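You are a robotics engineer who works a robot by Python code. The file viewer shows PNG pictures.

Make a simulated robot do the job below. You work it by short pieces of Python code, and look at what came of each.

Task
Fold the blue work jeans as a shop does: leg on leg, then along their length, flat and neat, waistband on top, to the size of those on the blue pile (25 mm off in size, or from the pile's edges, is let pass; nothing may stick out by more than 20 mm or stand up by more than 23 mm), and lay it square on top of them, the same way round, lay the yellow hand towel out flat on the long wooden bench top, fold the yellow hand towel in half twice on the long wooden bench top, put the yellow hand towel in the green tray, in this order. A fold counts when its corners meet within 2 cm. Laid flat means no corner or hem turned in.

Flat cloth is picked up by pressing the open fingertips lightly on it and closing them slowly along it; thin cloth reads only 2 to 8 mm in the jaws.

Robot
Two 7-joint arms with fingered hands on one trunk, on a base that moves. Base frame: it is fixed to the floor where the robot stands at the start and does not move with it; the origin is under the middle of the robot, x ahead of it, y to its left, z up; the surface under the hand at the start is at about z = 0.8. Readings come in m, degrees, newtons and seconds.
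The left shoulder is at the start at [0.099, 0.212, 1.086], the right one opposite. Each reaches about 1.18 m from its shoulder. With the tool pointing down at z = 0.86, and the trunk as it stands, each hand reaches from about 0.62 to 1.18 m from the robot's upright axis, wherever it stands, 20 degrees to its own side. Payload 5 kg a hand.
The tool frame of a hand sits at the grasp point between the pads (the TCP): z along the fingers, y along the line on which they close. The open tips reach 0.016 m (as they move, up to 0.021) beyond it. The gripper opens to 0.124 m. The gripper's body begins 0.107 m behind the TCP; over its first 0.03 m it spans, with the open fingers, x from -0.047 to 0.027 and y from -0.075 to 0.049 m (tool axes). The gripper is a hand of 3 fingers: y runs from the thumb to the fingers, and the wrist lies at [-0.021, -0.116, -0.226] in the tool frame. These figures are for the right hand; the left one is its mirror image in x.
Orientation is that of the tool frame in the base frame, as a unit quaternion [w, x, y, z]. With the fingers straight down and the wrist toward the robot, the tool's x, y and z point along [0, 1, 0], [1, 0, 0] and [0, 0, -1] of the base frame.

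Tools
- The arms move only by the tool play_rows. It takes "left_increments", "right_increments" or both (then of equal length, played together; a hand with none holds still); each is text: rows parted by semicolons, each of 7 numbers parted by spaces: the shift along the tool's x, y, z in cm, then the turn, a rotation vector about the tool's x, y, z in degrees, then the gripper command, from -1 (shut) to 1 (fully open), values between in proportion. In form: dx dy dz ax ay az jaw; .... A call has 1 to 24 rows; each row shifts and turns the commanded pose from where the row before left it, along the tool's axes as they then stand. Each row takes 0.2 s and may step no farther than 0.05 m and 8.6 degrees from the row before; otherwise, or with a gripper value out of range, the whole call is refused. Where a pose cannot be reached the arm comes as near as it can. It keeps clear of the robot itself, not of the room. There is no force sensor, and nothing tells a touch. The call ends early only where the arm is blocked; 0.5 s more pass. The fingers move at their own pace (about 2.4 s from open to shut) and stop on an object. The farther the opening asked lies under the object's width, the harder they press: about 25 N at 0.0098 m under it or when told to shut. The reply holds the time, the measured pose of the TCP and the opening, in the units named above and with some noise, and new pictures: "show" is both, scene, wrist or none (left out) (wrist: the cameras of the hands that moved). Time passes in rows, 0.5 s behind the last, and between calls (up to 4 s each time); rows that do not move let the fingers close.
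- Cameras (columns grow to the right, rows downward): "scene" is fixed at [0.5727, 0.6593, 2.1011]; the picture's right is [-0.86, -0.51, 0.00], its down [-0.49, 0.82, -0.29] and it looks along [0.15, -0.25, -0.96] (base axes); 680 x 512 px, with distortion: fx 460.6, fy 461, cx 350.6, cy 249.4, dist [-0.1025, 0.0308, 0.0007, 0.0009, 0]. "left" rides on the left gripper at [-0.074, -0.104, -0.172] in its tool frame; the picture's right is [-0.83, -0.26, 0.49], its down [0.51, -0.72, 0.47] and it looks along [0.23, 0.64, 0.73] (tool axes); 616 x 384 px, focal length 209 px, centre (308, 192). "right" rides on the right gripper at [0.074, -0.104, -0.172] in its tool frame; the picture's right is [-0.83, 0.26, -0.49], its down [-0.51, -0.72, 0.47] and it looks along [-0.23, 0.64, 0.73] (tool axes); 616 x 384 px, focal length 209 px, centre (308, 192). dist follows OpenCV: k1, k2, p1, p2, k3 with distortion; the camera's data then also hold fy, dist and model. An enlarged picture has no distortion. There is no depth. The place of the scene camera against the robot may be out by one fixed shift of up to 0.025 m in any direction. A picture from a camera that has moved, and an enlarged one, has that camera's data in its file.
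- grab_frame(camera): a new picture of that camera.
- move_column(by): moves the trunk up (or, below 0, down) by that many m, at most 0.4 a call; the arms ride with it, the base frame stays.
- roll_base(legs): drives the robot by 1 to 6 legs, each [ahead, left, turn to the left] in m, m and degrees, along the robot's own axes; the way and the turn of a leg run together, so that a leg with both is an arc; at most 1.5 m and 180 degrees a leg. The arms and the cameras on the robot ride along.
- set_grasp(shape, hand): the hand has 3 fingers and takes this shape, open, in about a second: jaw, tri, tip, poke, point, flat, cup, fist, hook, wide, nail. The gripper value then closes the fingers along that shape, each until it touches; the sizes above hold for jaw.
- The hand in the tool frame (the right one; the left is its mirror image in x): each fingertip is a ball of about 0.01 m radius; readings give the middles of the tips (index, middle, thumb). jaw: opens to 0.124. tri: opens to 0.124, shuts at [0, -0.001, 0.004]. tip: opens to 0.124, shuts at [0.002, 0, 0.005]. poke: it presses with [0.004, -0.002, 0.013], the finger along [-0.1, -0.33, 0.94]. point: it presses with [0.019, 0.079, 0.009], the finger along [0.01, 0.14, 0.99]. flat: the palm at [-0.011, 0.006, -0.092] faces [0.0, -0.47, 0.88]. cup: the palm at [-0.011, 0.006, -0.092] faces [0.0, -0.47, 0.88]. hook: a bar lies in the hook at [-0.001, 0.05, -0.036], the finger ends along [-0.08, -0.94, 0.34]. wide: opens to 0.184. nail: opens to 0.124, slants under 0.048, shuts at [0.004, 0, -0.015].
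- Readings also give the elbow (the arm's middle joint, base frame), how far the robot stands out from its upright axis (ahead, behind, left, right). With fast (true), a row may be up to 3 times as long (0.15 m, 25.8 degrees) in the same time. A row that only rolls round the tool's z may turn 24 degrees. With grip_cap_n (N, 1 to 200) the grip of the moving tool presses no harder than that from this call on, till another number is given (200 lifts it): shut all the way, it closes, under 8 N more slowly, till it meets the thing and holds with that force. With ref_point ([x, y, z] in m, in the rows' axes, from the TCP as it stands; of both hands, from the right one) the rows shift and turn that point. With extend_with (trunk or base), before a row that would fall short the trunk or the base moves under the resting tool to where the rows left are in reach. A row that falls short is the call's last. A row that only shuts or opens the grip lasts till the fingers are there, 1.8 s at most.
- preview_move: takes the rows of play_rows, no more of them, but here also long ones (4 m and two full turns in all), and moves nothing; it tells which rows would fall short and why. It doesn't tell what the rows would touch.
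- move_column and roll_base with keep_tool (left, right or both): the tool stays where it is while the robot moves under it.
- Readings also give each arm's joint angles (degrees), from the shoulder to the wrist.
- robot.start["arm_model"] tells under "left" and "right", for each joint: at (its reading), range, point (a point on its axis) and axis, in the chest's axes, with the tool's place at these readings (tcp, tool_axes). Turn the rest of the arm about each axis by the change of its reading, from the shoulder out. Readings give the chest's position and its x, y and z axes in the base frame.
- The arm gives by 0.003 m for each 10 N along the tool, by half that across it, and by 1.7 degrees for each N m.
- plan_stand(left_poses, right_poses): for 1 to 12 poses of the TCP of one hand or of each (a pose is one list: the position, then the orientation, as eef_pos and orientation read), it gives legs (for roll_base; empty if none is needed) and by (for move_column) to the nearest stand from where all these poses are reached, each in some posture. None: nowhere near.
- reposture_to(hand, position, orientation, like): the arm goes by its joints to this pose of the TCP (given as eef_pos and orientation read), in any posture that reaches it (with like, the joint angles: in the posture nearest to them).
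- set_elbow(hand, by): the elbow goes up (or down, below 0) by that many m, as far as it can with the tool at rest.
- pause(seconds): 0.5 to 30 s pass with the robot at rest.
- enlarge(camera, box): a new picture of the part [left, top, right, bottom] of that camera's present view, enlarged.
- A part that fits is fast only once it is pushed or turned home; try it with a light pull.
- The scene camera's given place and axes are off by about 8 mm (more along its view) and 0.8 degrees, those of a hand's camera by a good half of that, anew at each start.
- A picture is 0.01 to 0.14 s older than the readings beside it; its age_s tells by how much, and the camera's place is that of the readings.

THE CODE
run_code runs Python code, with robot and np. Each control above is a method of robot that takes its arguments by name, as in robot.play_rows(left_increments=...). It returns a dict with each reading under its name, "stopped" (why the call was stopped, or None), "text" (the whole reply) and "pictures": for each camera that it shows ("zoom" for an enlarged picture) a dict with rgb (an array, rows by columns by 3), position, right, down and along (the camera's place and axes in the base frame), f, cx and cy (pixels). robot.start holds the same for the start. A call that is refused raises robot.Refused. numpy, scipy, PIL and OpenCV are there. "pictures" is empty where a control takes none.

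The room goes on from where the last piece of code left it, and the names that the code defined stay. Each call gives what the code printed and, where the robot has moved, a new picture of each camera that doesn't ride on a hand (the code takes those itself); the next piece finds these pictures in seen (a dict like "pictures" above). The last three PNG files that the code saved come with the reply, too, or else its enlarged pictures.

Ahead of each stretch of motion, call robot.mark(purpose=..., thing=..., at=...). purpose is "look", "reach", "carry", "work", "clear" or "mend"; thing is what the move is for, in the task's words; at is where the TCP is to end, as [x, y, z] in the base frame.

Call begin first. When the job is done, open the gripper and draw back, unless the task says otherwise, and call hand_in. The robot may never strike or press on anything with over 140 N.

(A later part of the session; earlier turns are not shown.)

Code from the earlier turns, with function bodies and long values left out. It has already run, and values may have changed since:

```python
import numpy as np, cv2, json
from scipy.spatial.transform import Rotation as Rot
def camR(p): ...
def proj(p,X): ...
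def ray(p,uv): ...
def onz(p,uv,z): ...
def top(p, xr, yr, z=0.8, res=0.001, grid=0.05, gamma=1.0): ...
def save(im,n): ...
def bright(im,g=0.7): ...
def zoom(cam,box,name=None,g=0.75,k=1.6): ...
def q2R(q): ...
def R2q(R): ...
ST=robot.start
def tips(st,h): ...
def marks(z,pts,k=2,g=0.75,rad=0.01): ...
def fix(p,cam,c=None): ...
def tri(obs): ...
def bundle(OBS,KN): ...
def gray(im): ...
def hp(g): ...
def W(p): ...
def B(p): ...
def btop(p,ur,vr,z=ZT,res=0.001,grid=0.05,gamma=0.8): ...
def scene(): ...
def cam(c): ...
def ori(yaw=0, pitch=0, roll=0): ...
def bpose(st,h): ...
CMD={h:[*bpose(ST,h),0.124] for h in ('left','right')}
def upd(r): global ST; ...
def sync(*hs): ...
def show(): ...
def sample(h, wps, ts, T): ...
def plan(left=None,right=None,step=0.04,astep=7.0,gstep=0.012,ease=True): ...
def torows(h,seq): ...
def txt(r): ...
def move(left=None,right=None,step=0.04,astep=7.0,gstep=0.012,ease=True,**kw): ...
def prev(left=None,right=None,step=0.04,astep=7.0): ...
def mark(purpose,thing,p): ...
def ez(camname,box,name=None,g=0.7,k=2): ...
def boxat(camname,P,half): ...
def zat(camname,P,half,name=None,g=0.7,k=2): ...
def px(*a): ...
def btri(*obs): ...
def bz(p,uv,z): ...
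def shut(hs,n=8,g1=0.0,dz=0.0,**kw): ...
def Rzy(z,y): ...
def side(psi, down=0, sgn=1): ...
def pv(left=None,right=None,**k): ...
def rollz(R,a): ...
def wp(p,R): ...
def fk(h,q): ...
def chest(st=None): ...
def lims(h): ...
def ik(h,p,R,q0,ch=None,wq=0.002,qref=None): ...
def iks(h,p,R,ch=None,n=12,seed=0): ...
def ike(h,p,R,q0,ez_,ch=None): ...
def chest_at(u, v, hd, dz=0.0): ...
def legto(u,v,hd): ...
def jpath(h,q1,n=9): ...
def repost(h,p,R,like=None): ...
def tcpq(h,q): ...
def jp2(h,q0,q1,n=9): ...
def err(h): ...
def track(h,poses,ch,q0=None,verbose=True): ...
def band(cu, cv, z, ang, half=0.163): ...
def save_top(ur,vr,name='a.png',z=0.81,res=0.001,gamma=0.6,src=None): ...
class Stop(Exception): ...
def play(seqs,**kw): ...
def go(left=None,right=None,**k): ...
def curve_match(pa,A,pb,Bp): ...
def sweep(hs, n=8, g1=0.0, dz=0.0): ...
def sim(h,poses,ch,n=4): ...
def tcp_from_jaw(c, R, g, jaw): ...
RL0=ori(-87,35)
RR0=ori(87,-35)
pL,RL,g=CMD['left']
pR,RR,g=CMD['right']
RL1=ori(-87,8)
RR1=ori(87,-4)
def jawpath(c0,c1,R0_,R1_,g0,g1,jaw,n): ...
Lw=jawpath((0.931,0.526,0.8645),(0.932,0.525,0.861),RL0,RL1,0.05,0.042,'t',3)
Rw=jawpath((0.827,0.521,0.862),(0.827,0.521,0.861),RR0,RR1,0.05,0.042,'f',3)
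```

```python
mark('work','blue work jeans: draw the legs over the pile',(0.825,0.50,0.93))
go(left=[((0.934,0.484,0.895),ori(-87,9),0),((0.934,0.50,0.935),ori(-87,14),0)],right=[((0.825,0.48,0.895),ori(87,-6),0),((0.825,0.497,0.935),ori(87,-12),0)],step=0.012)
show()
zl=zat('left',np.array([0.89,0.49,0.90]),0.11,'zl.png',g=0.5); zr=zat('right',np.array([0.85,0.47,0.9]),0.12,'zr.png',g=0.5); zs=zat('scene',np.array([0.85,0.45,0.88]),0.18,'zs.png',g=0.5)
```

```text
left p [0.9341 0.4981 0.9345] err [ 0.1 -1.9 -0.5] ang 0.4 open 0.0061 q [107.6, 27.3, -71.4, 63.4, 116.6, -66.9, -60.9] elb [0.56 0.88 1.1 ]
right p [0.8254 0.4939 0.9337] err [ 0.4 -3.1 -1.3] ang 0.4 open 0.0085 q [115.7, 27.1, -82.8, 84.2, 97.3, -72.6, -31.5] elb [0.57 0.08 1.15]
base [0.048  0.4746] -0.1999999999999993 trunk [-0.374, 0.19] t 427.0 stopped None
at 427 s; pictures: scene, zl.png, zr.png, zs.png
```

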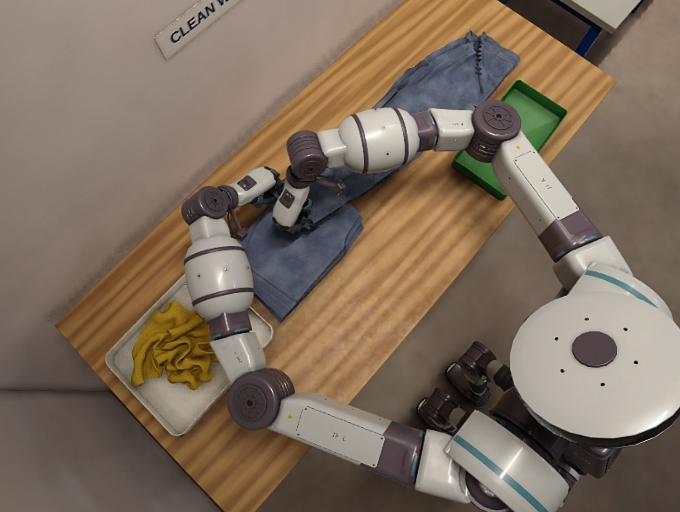

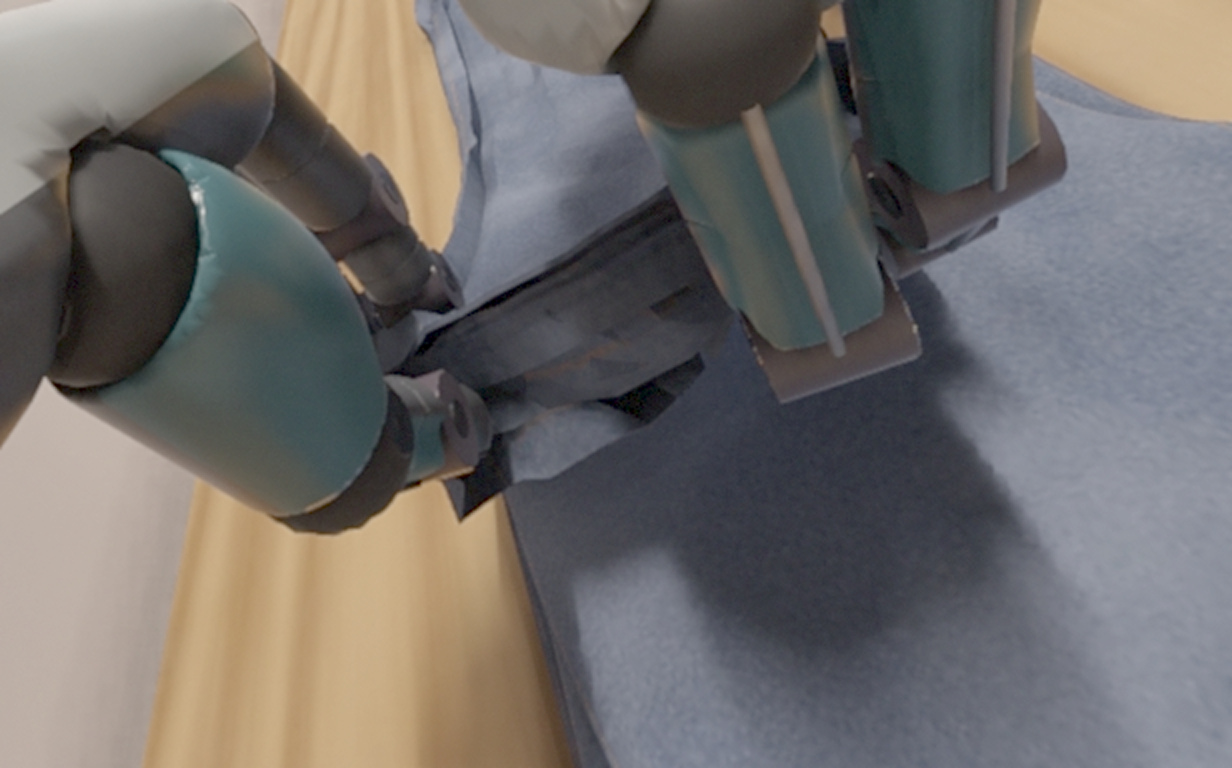

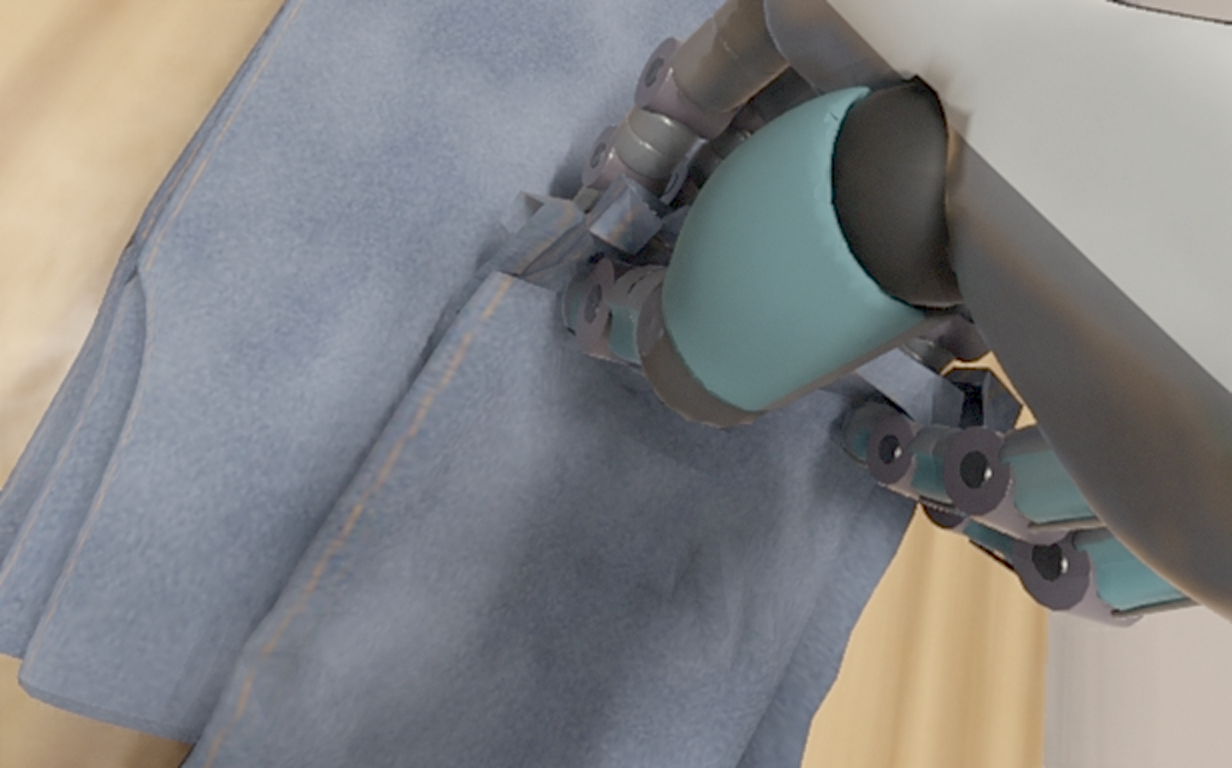

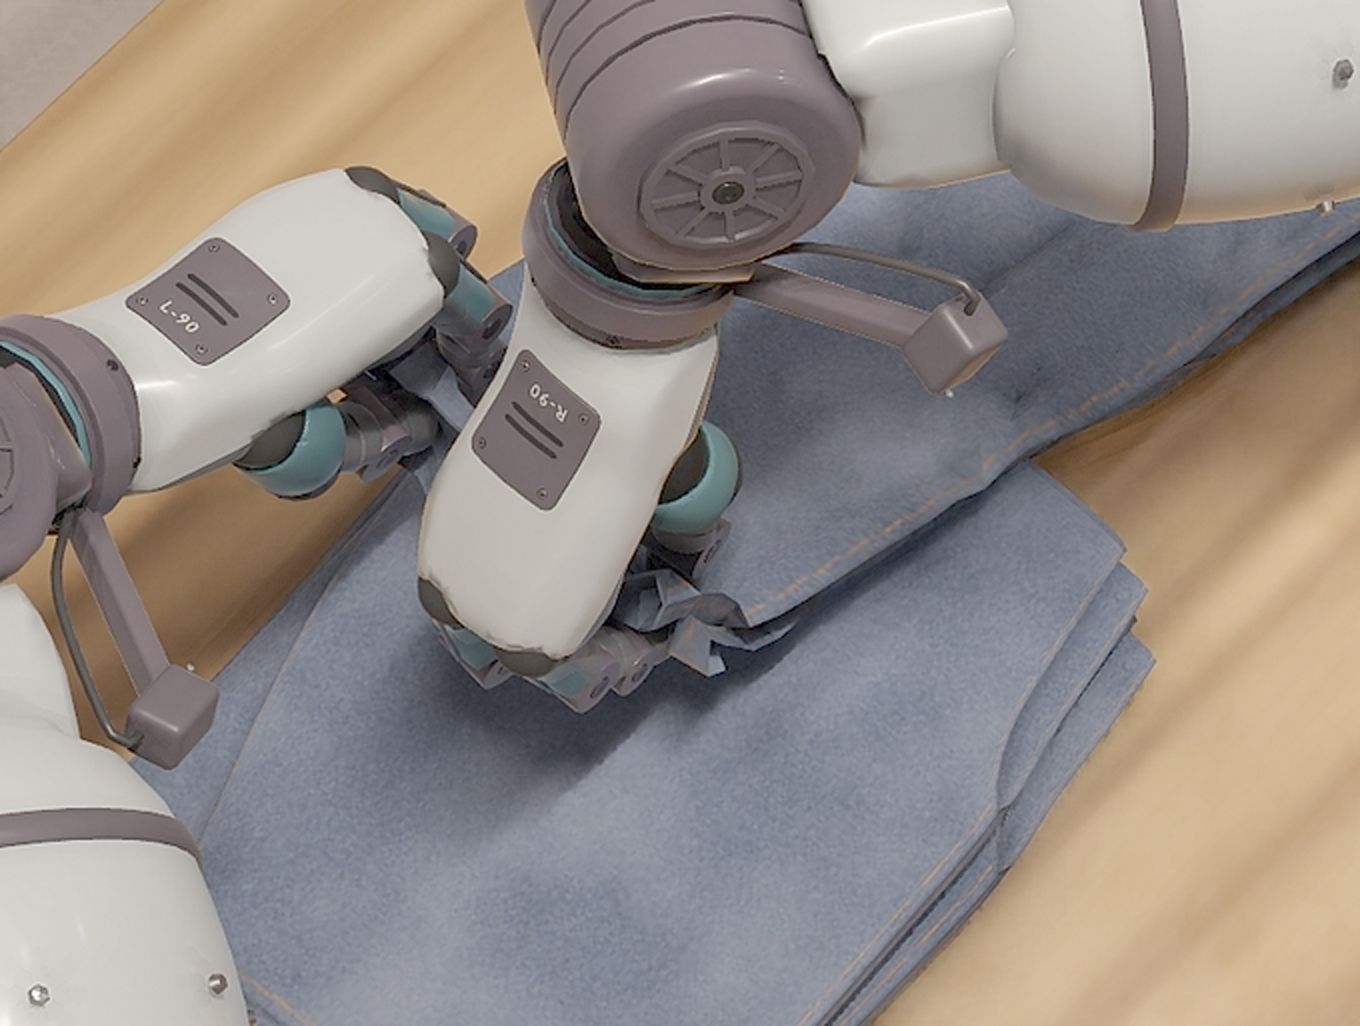

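```python
def both(pts,uL=0.934,uR=0.825,dv=0.0):
    return dict(left=[((uL,v,z),ori(-87,a),0) for v,z,a in pts],right=[((uR,v+dv,z),ori(87,-a),0) for v,z,a in pts])
mark('work','blue work jeans: draw the legs over the pile',(0.825,0.80,1.04))
print(pv(**both([(0.6,0.97,14),(0.72,1.01,12),(0.80,1.04,10),(0.88,1.07,6)])))
go(**both([(0.6,0.97,14),(0.72,1.01,12),(0.80,1.04,10)],dv=-0.003),step=0.025)
show()
zr=zat('right',CMD['right'][0],1,'zr.png'); zl=zat('left',CMD['left'][0],1,'zl.png')
save_top((0.6,1.1),(-0.4,1.0),'top.png',0.82)
```

```text
12 rows: every row is in reach
left p [0.9325 0.7984 1.0402] err [-1.5 -1.6  0.2] ang 0.2 open 0.0043 q [115.9, 40.3, -66.6, 50.1, 120.2, -91.4, -74.3] elb [0.51 0.97 1.16]
right p [0.8251 0.7947 1.0394] err [ 0.1 -2.3 -0.6] ang 0.3 open 0.0067 q [126.2, -6.5, -83.9, 54.2, 102.2, -73.1, -26.6] elb [0.6  0.35 1.23]
base [0.0481 0.4747] -0.1999999999999993 trunk [-0.374, 0.19] t 430.5 stopped None
at 431 s; pictures: scene, zr.png, zl.png, top.png
```

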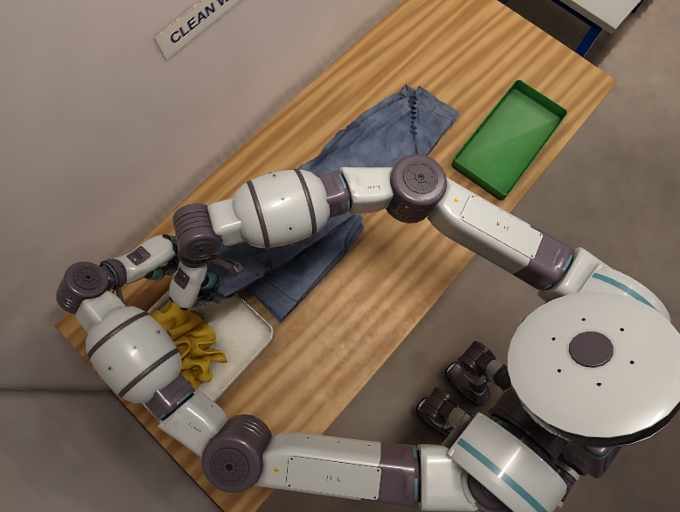

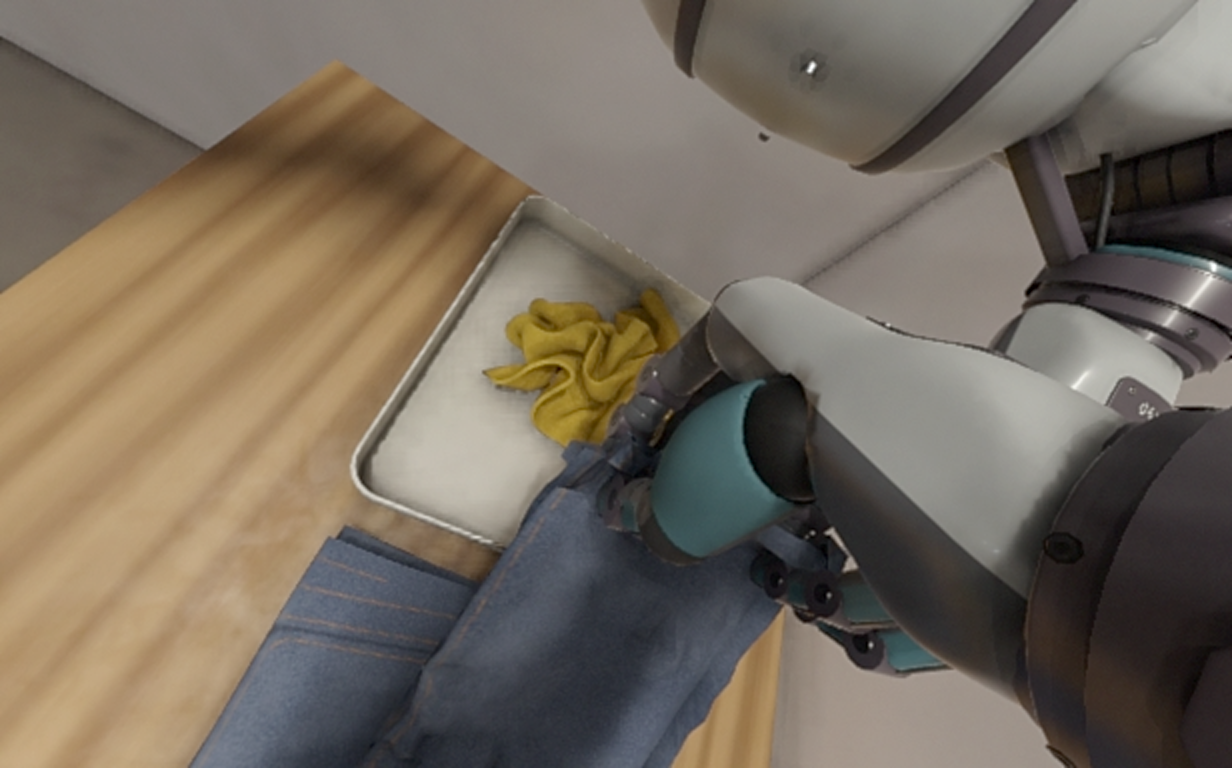

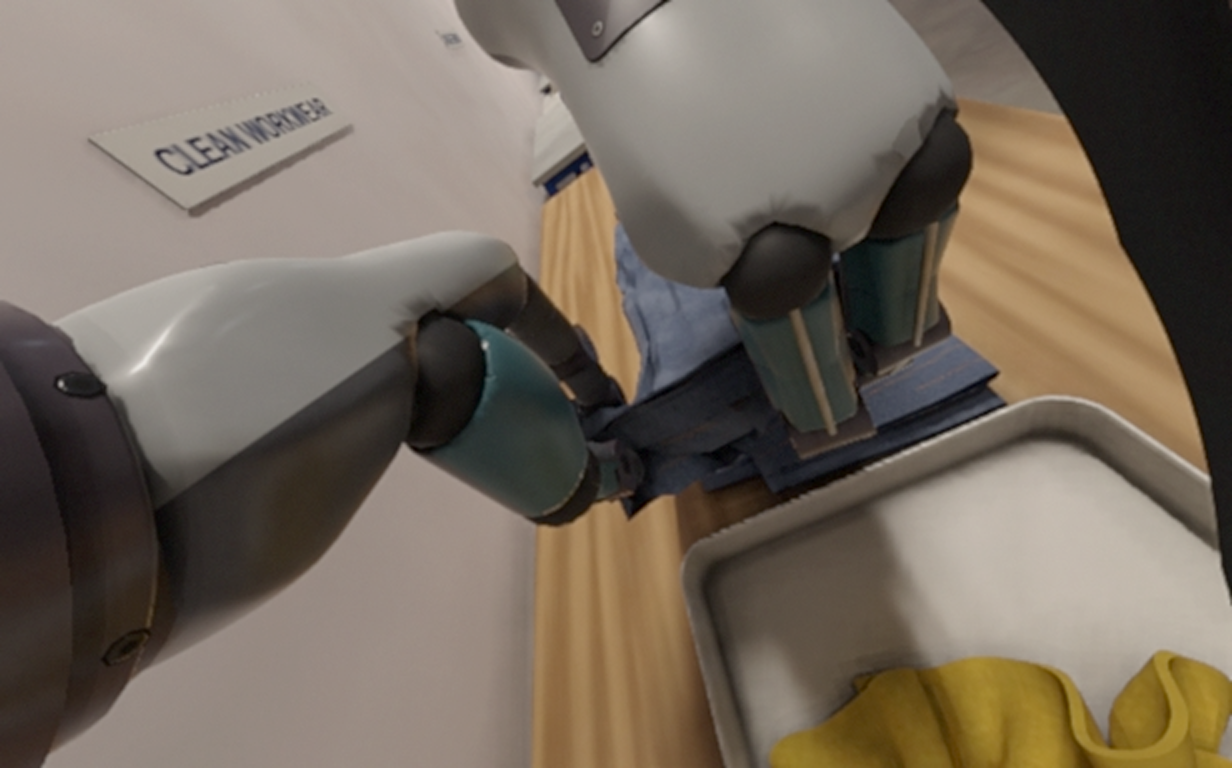

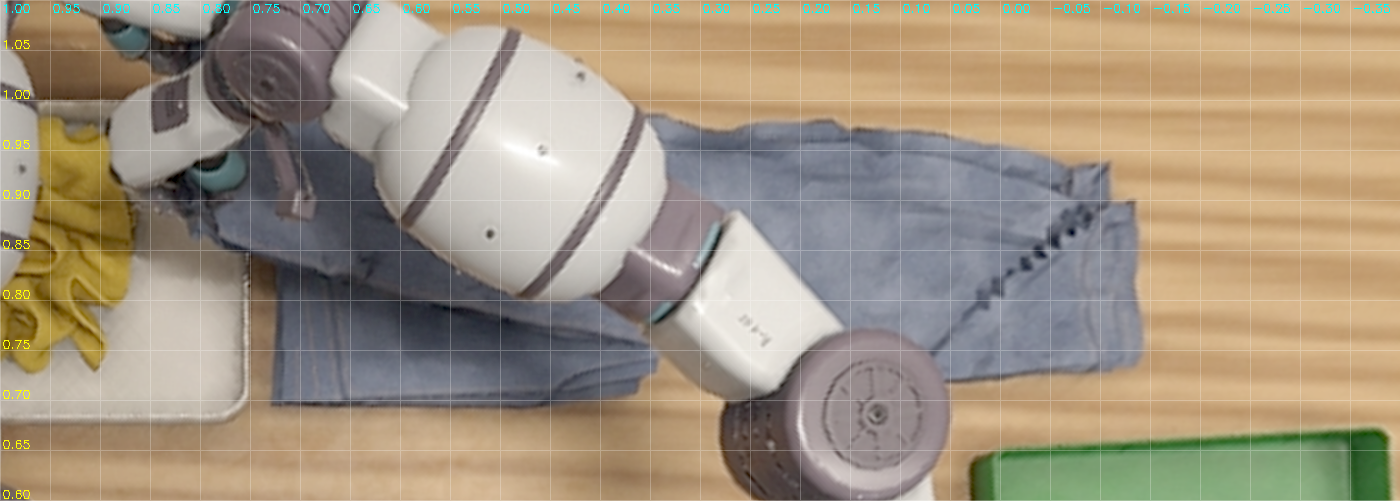

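```python
mark('work','blue work jeans: draw the legs over the pile',(0.815,0.88,1.045))
go(**both([(0.882,1.045,6)],uL=0.922,uR=0.813,dv=-0.003),step=0.025)
show()
save_top((0.6,1.1),(-0.4,1.0),'top.png',0.82)
```

```text
left p [0.9221 0.8805 1.045 ] err [ 0.1 -1.5  0. ] ang 0.3 open 0.0042 q [118.4, 42.8, -68.5, 45.2, 118.0, -96.8, -79.5] elb [0.5  0.99 1.17]
right p [0.813  0.8769 1.0442] err [-0.  -2.1 -0.8] ang 0.1 open 0.005 q [125.8, -15.2, -81.7, 44.5, 102.2, -70.5, -28.3] elb [0.58 0.42 1.22]
base [0.048  0.4747] -0.1999999999999993 trunk [-0.374, 0.19] t 432.5 stopped None
at 433 s; pictures: scene, top.png
```

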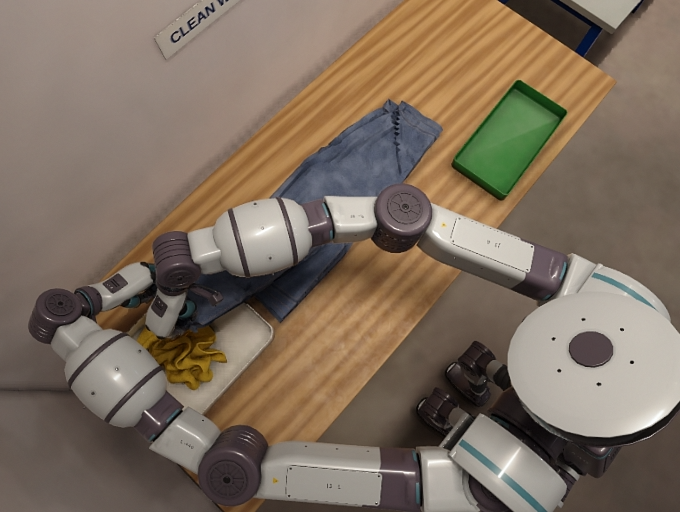

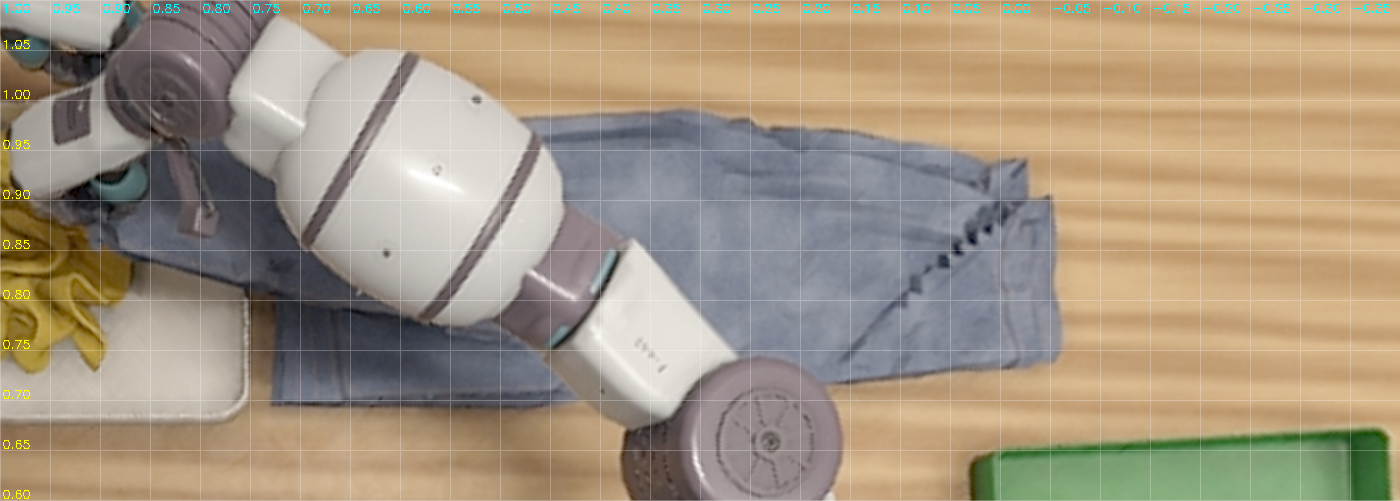

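```python
mark('work','blue work jeans: fold the hem end back',(0.819,0.52,0.91))
pts=[(0.80,1.062,2),(0.71,1.083,-6),(0.625,1.06,-16),(0.565,1.0,-24)]
go(**both(pts,uL=0.926,uR=0.817,dv=-0.002),step=0.022)
show()
zr=zat('right',CMD['right'][0],1,'zr.png'); zl=zat('left',CMD['left'][0],1,'zl.png'); zs=zat('scene',np.array([0.83,0.58,0.88]),0.22,'zs.png')
```

```text
left p [0.9247 0.5635 0.9999] err [-1.3 -1.5 -0.1] ang 0.2 open 0.0039 q [123.5, 21.8, -83.8, 61.8, 98.0, -88.2, -46.7] elb [0.58 0.83 1.2 ]
right p [0.8179 0.5622 0.9998] err [ 0.9 -0.8 -0.2] ang 0.4 open 0.0043 q [105.5, 32.3, -68.8, 89.4, 113.7, -52.2, -43.1] elb [0.54 0.04 1.07]
base [0.048  0.4747] -0.1999999999999993 trunk [-0.374, 0.19] t 436.9 stopped None
at 437 s; pictures: scene, zr.png, zl.png, zs.png
```

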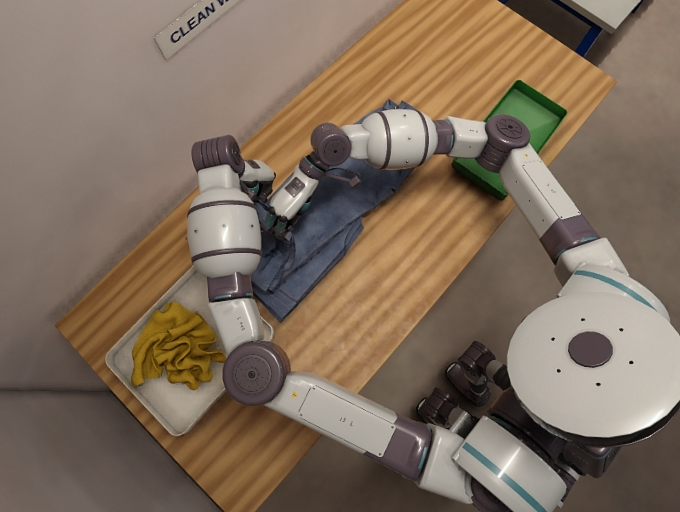

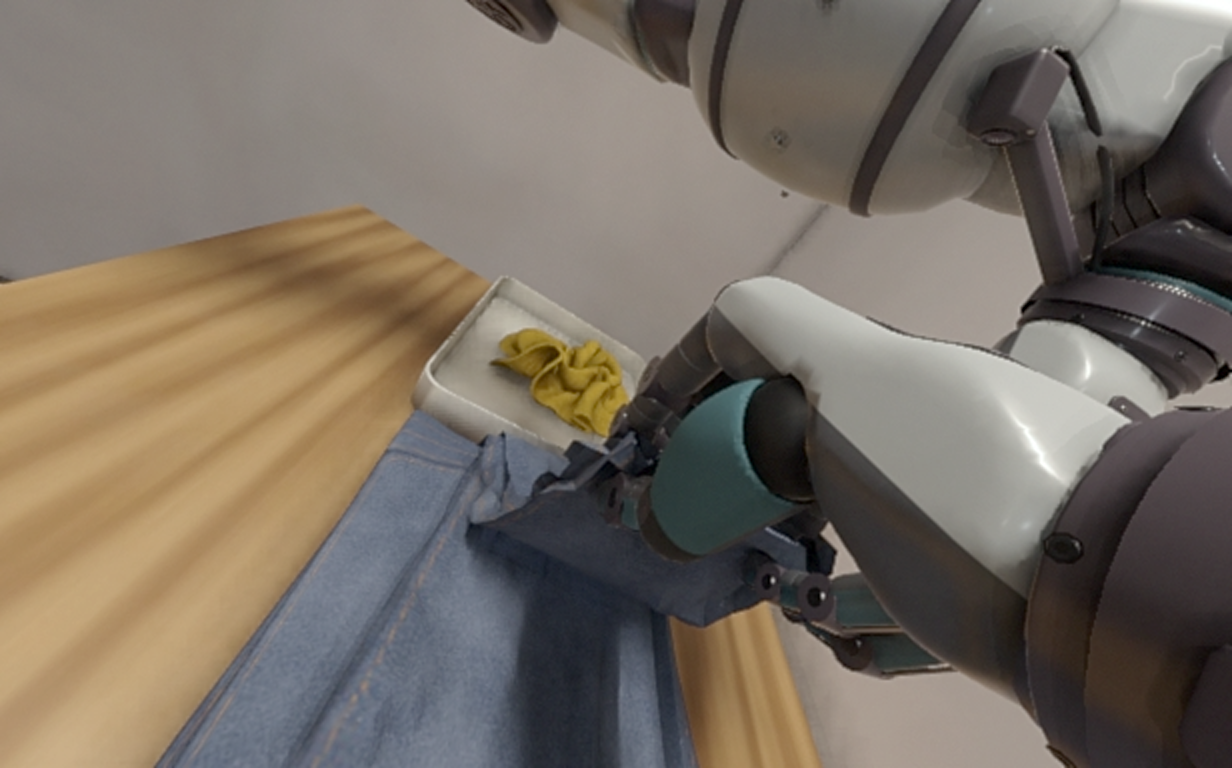

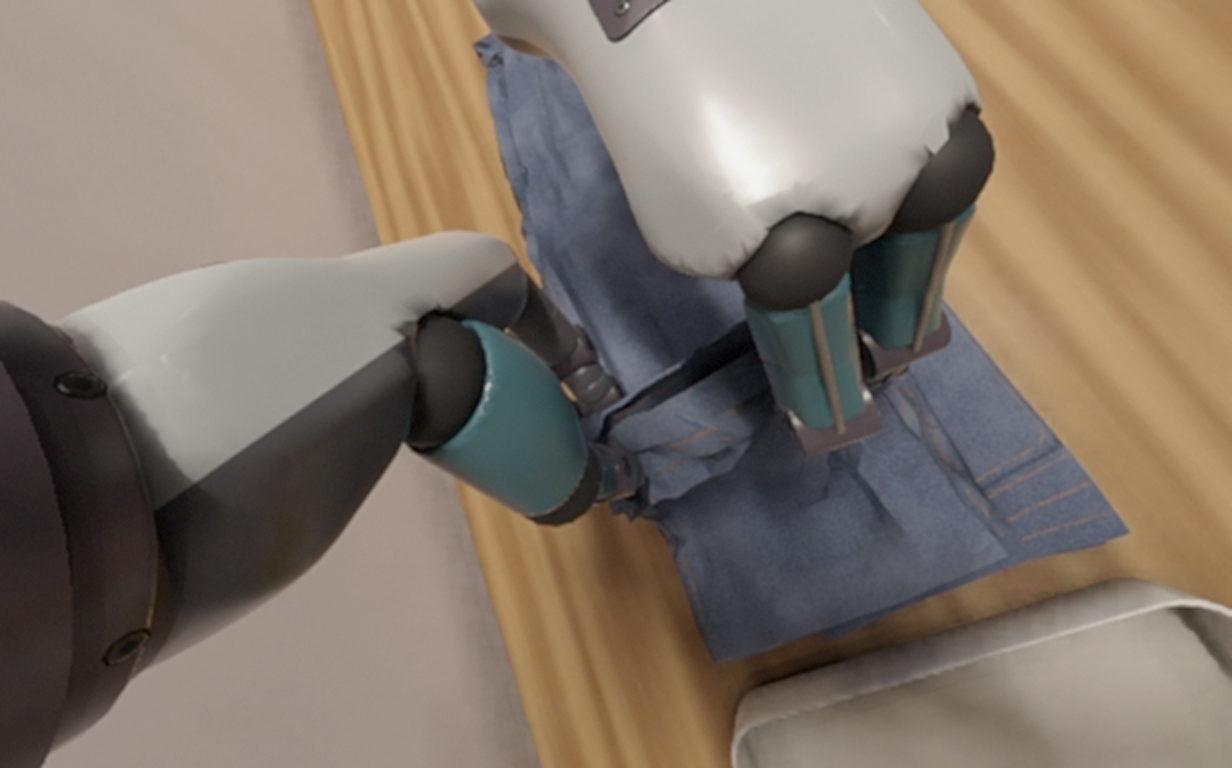

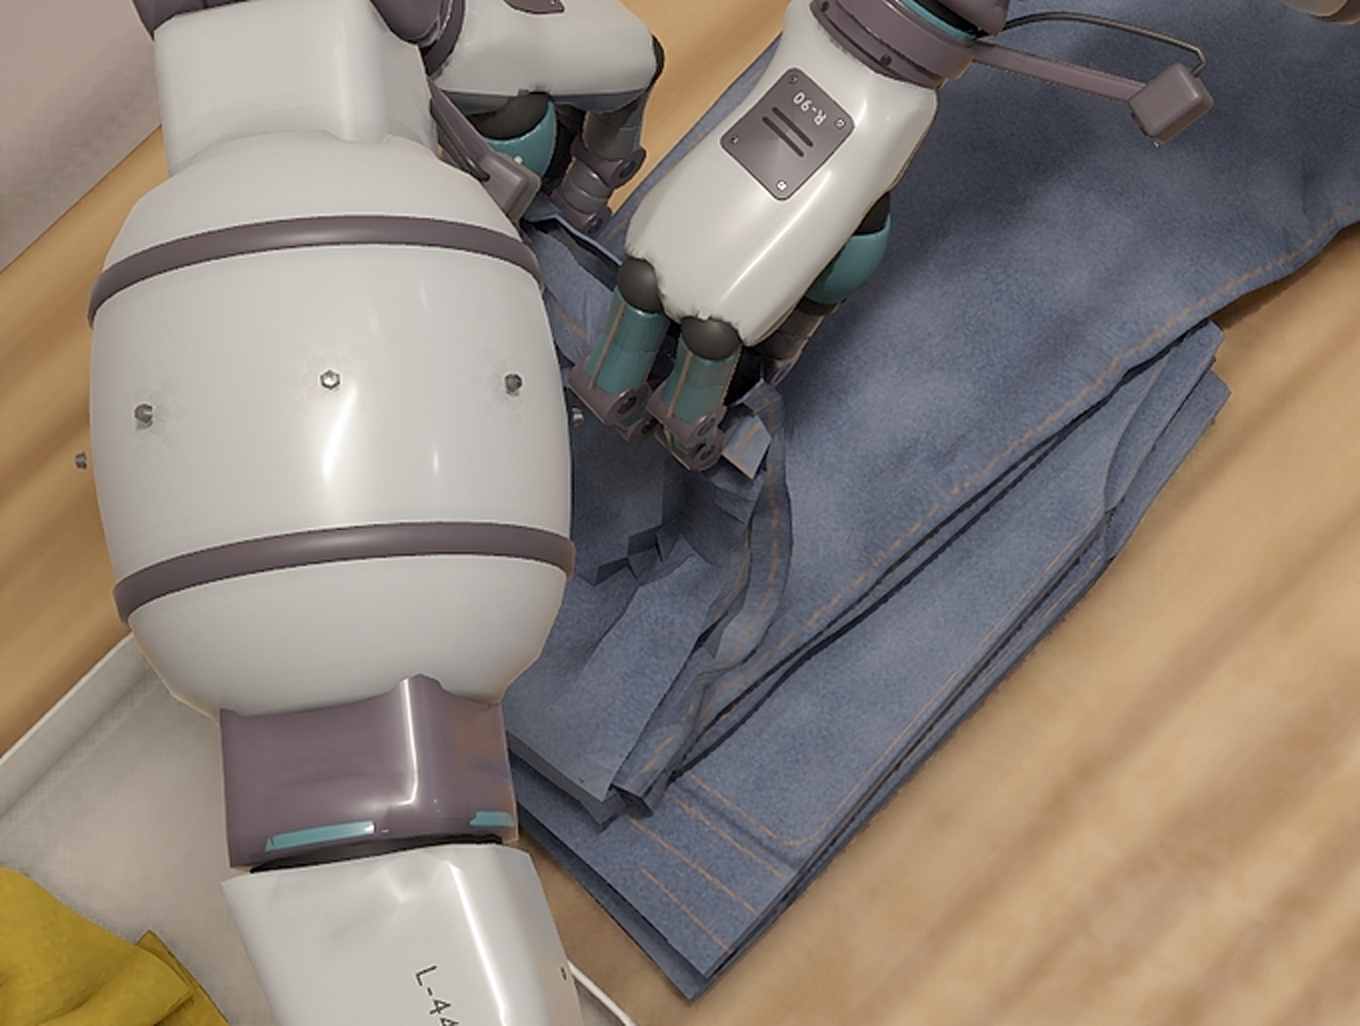

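```python
print('fold near',btri((zl,(1005,556)),(zs,(608,818)),(zr,(503,434))))
print('fold near top',bz(zs,(610,797),0.885),'far',bz(zl,(715,660),0.875),bz(zl,(715,660),0.86))
print('pile corner',btri((zl,(1128,532)),(zs,(708,975)),(zr,(415,410))))
print('inner seam',[bz(zs,p,0.862).round(3) for p in [(680,770),(800,660),(1000,490),(1200,320)]])
```

```text
fold near (array([0.7663, 0.6992, 0.8795]), [array([-1., -2.]), array([-8., -5.]), array([-4., -1.])])
fold near top [0.7665 0.6916 0.885 ] far [0.9559 0.7045 0.875 ] [0.9608 0.7099 0.86  ]
pile corner (array([0.6935, 0.719 , 0.8449]), [array([-2., -4.]), array([-6.,  1.]), array([-1., -1.])])
inner seam [array([0.759, 0.662, 0.862]), array([0.754, 0.593, 0.862]), array([0.742, 0.478, 0.862]), array([0.729, 0.358, 0.862])]
at 437 s; pictures: none, as the robot has not moved
```

```python
go(**both([(0.528,0.95,-26),(0.498,0.90,-28)],uL=0.926,uR=0.817,dv=-0.002),step=0.018)
show()
zr=zat('right',CMD['right'][0],0.16,'zr.png'); zl=zat('left',CMD['left'][0],1,'zl.png'); zs=zat('scene',np.array([0.83,0.58,0.88]),0.22,'zs.png')
```

```text
left p [0.9252 0.4971 0.8998] err [-0.8 -0.9 -0.2] ang 0.2 open 0.0037 q [118.8, 14.1, -89.0, 57.6, 94.0, -82.8, -44.2] elb [0.6  0.77 1.16]
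right p [0.817  0.4952 0.8997] err [-0.  -0.8 -0.3] ang 0.2 open 0.0043 q [93.7, 37.5, -64.9, 88.4, 118.7, -51.4, -58.1] elb [0.49 0.   1.01]
base [0.048  0.4747] -0.1999999999999993 trunk [-0.374, 0.19] t 439.3 stopped None
at 439 s; pictures: scene, zr.png, zl.png, zs.png
```

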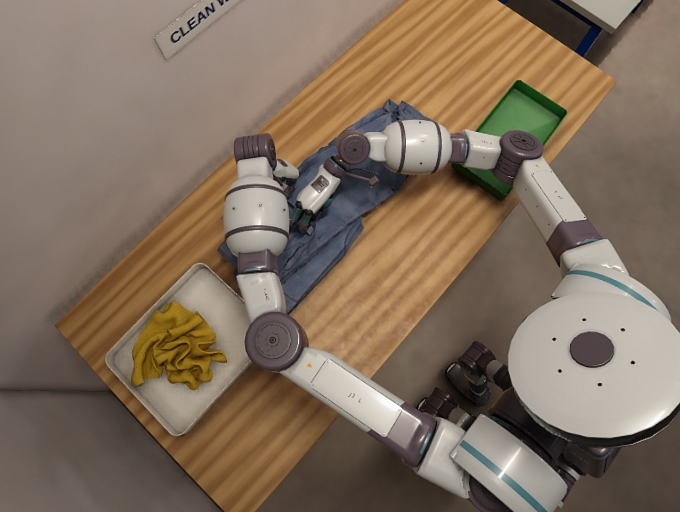

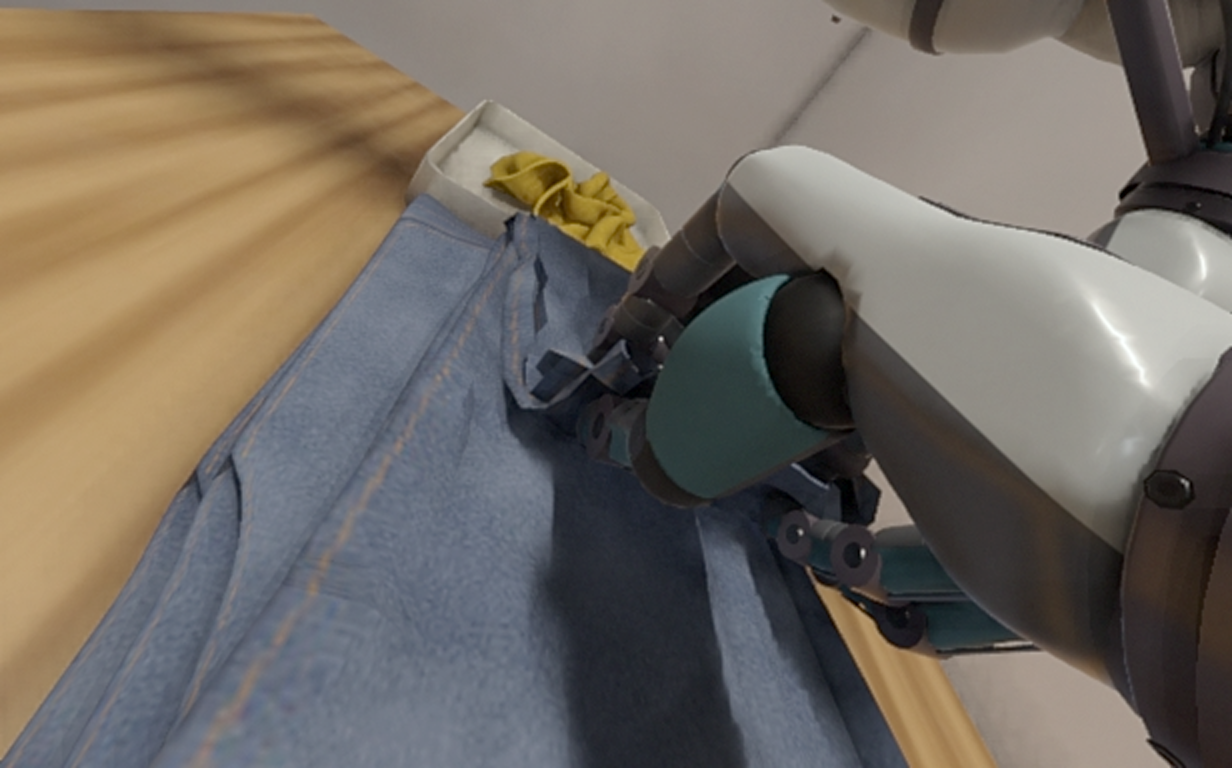

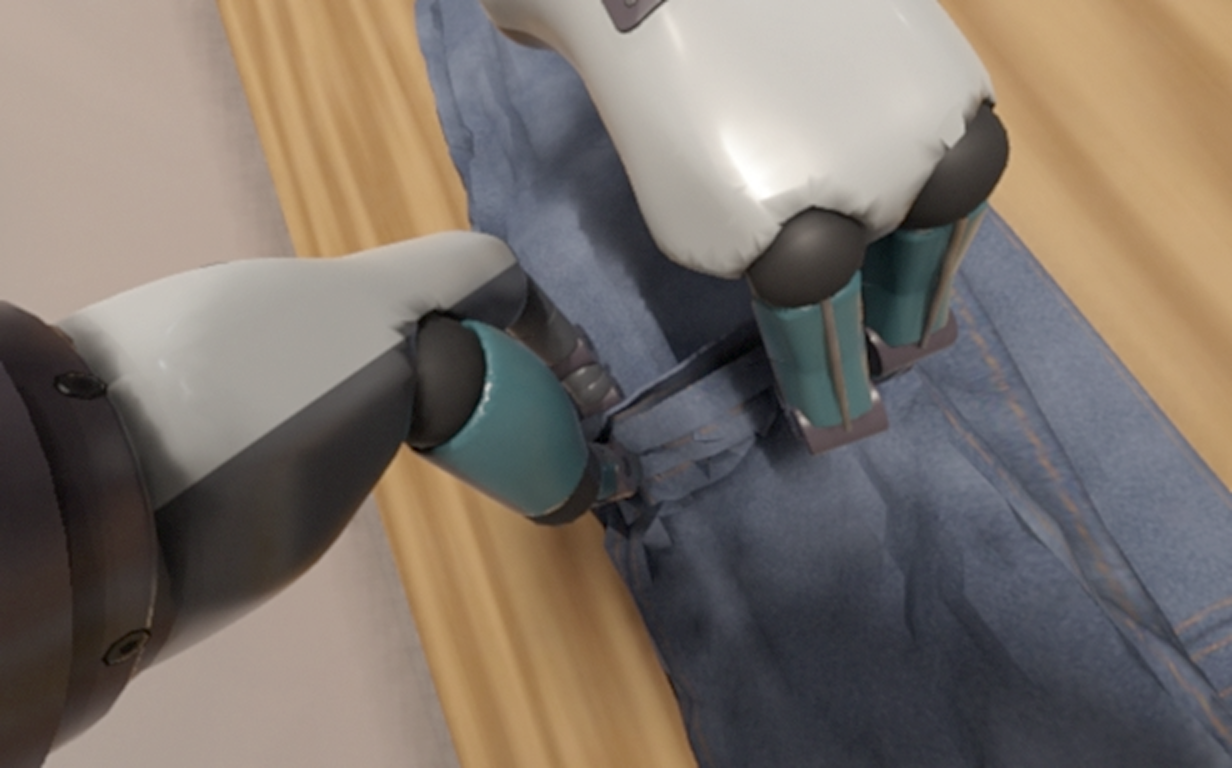

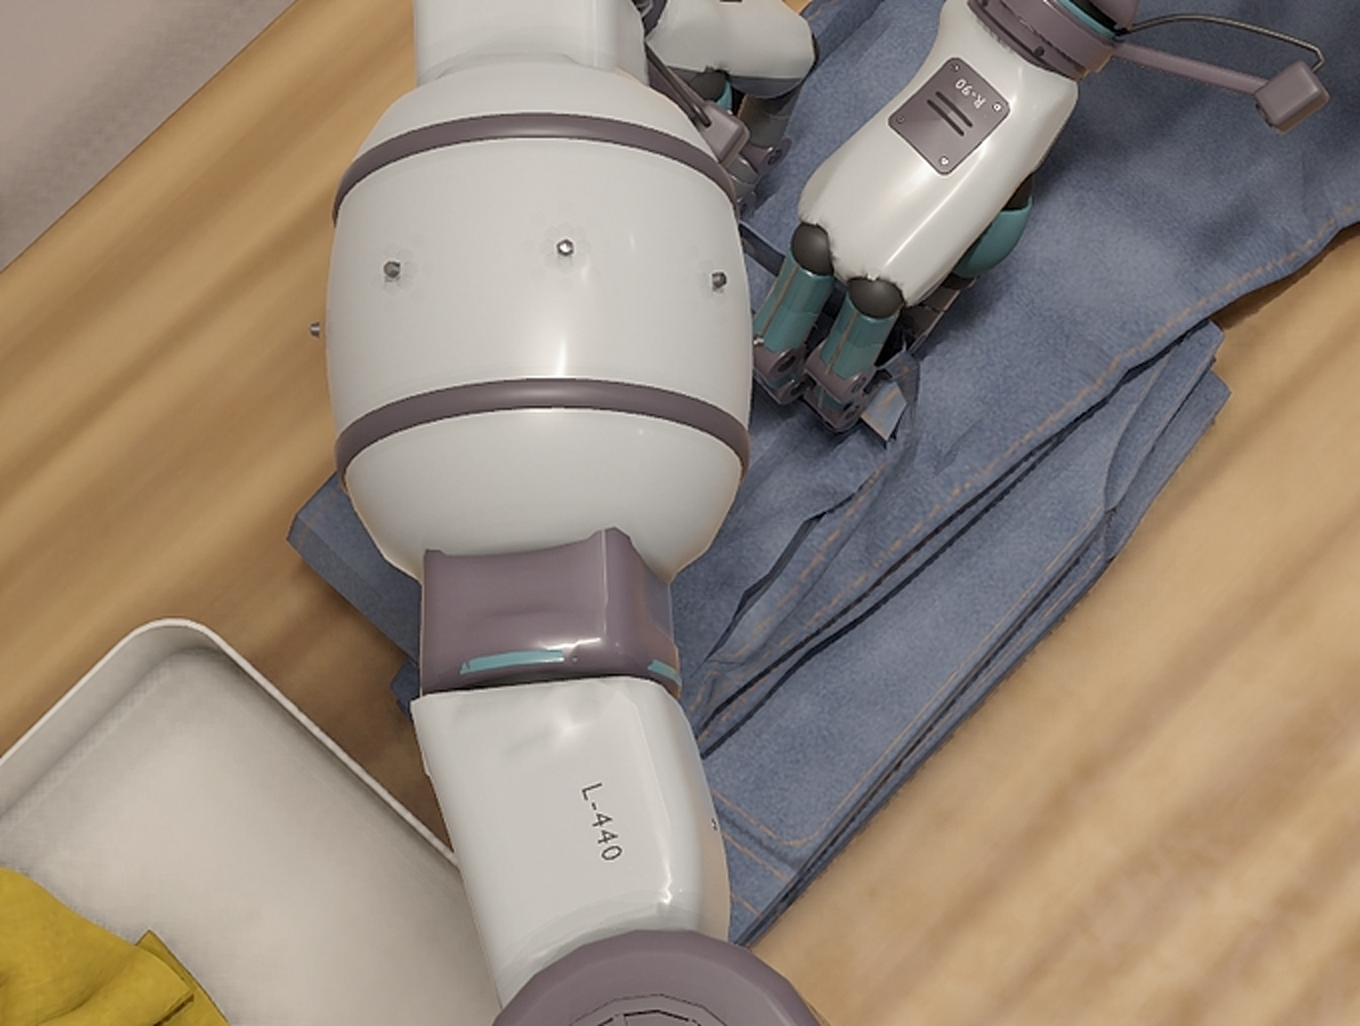

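```python
print(bz(zs,(288,540),0.875))
mark('clear','blue work jeans: hems',(0.817,0.40,0.95))
def bothg(pts,uL,uR):
    return dict(left=[((uL,v,z),ori(-87,a),g) for v,z,a,g in pts],right=[((uR,v,z),ori(87,-a),g) for v,z,a,g in pts])
go(**bothg([(0.487,0.899,-26,0.0),(0.474,0.900,-16,0.03),(0.445,0.897,-8,0.03),(0.415,0.898,-8,0.03),(0.385,0.95,-5,0.035)],0.926,0.817),step=0.015,gstep=0.008,astep=5)
show()
zr=zat('right',np.array([0.86,0.52,0.89]),0.16,'zr.png'); zl=zat('left',np.array([0.86,0.45,0.88]),1,'zl.png'); zs=zat('scene',np.array([0.83,0.55,0.88]),0.22,'zs.png')
```

```text
[0.9536 0.7036 0.875 ]
left p [0.9272 0.3834 0.9492] err [ 1.2 -1.6 -0.8] ang 0.2 open 0.0343 q [115.8, 12.8, -78.3, 58.0, 102.3, -72.8, -45.4] elb [0.6  0.76 1.15]
right p [0.8178 0.3849 0.9486] err [ 0.8 -0.1 -1.4] ang 0.4 open 0.0319 q [108.3, 43.1, -73.1, 90.1, 109.3, -66.7, -45.9] elb [ 0.5  -0.04  1.11]
base [0.048  0.4747] -0.1999999999999993 trunk [-0.374, 0.19] t 442.6 stopped None
at 443 s; pictures: scene, zr.png, zl.png, zs.png
```

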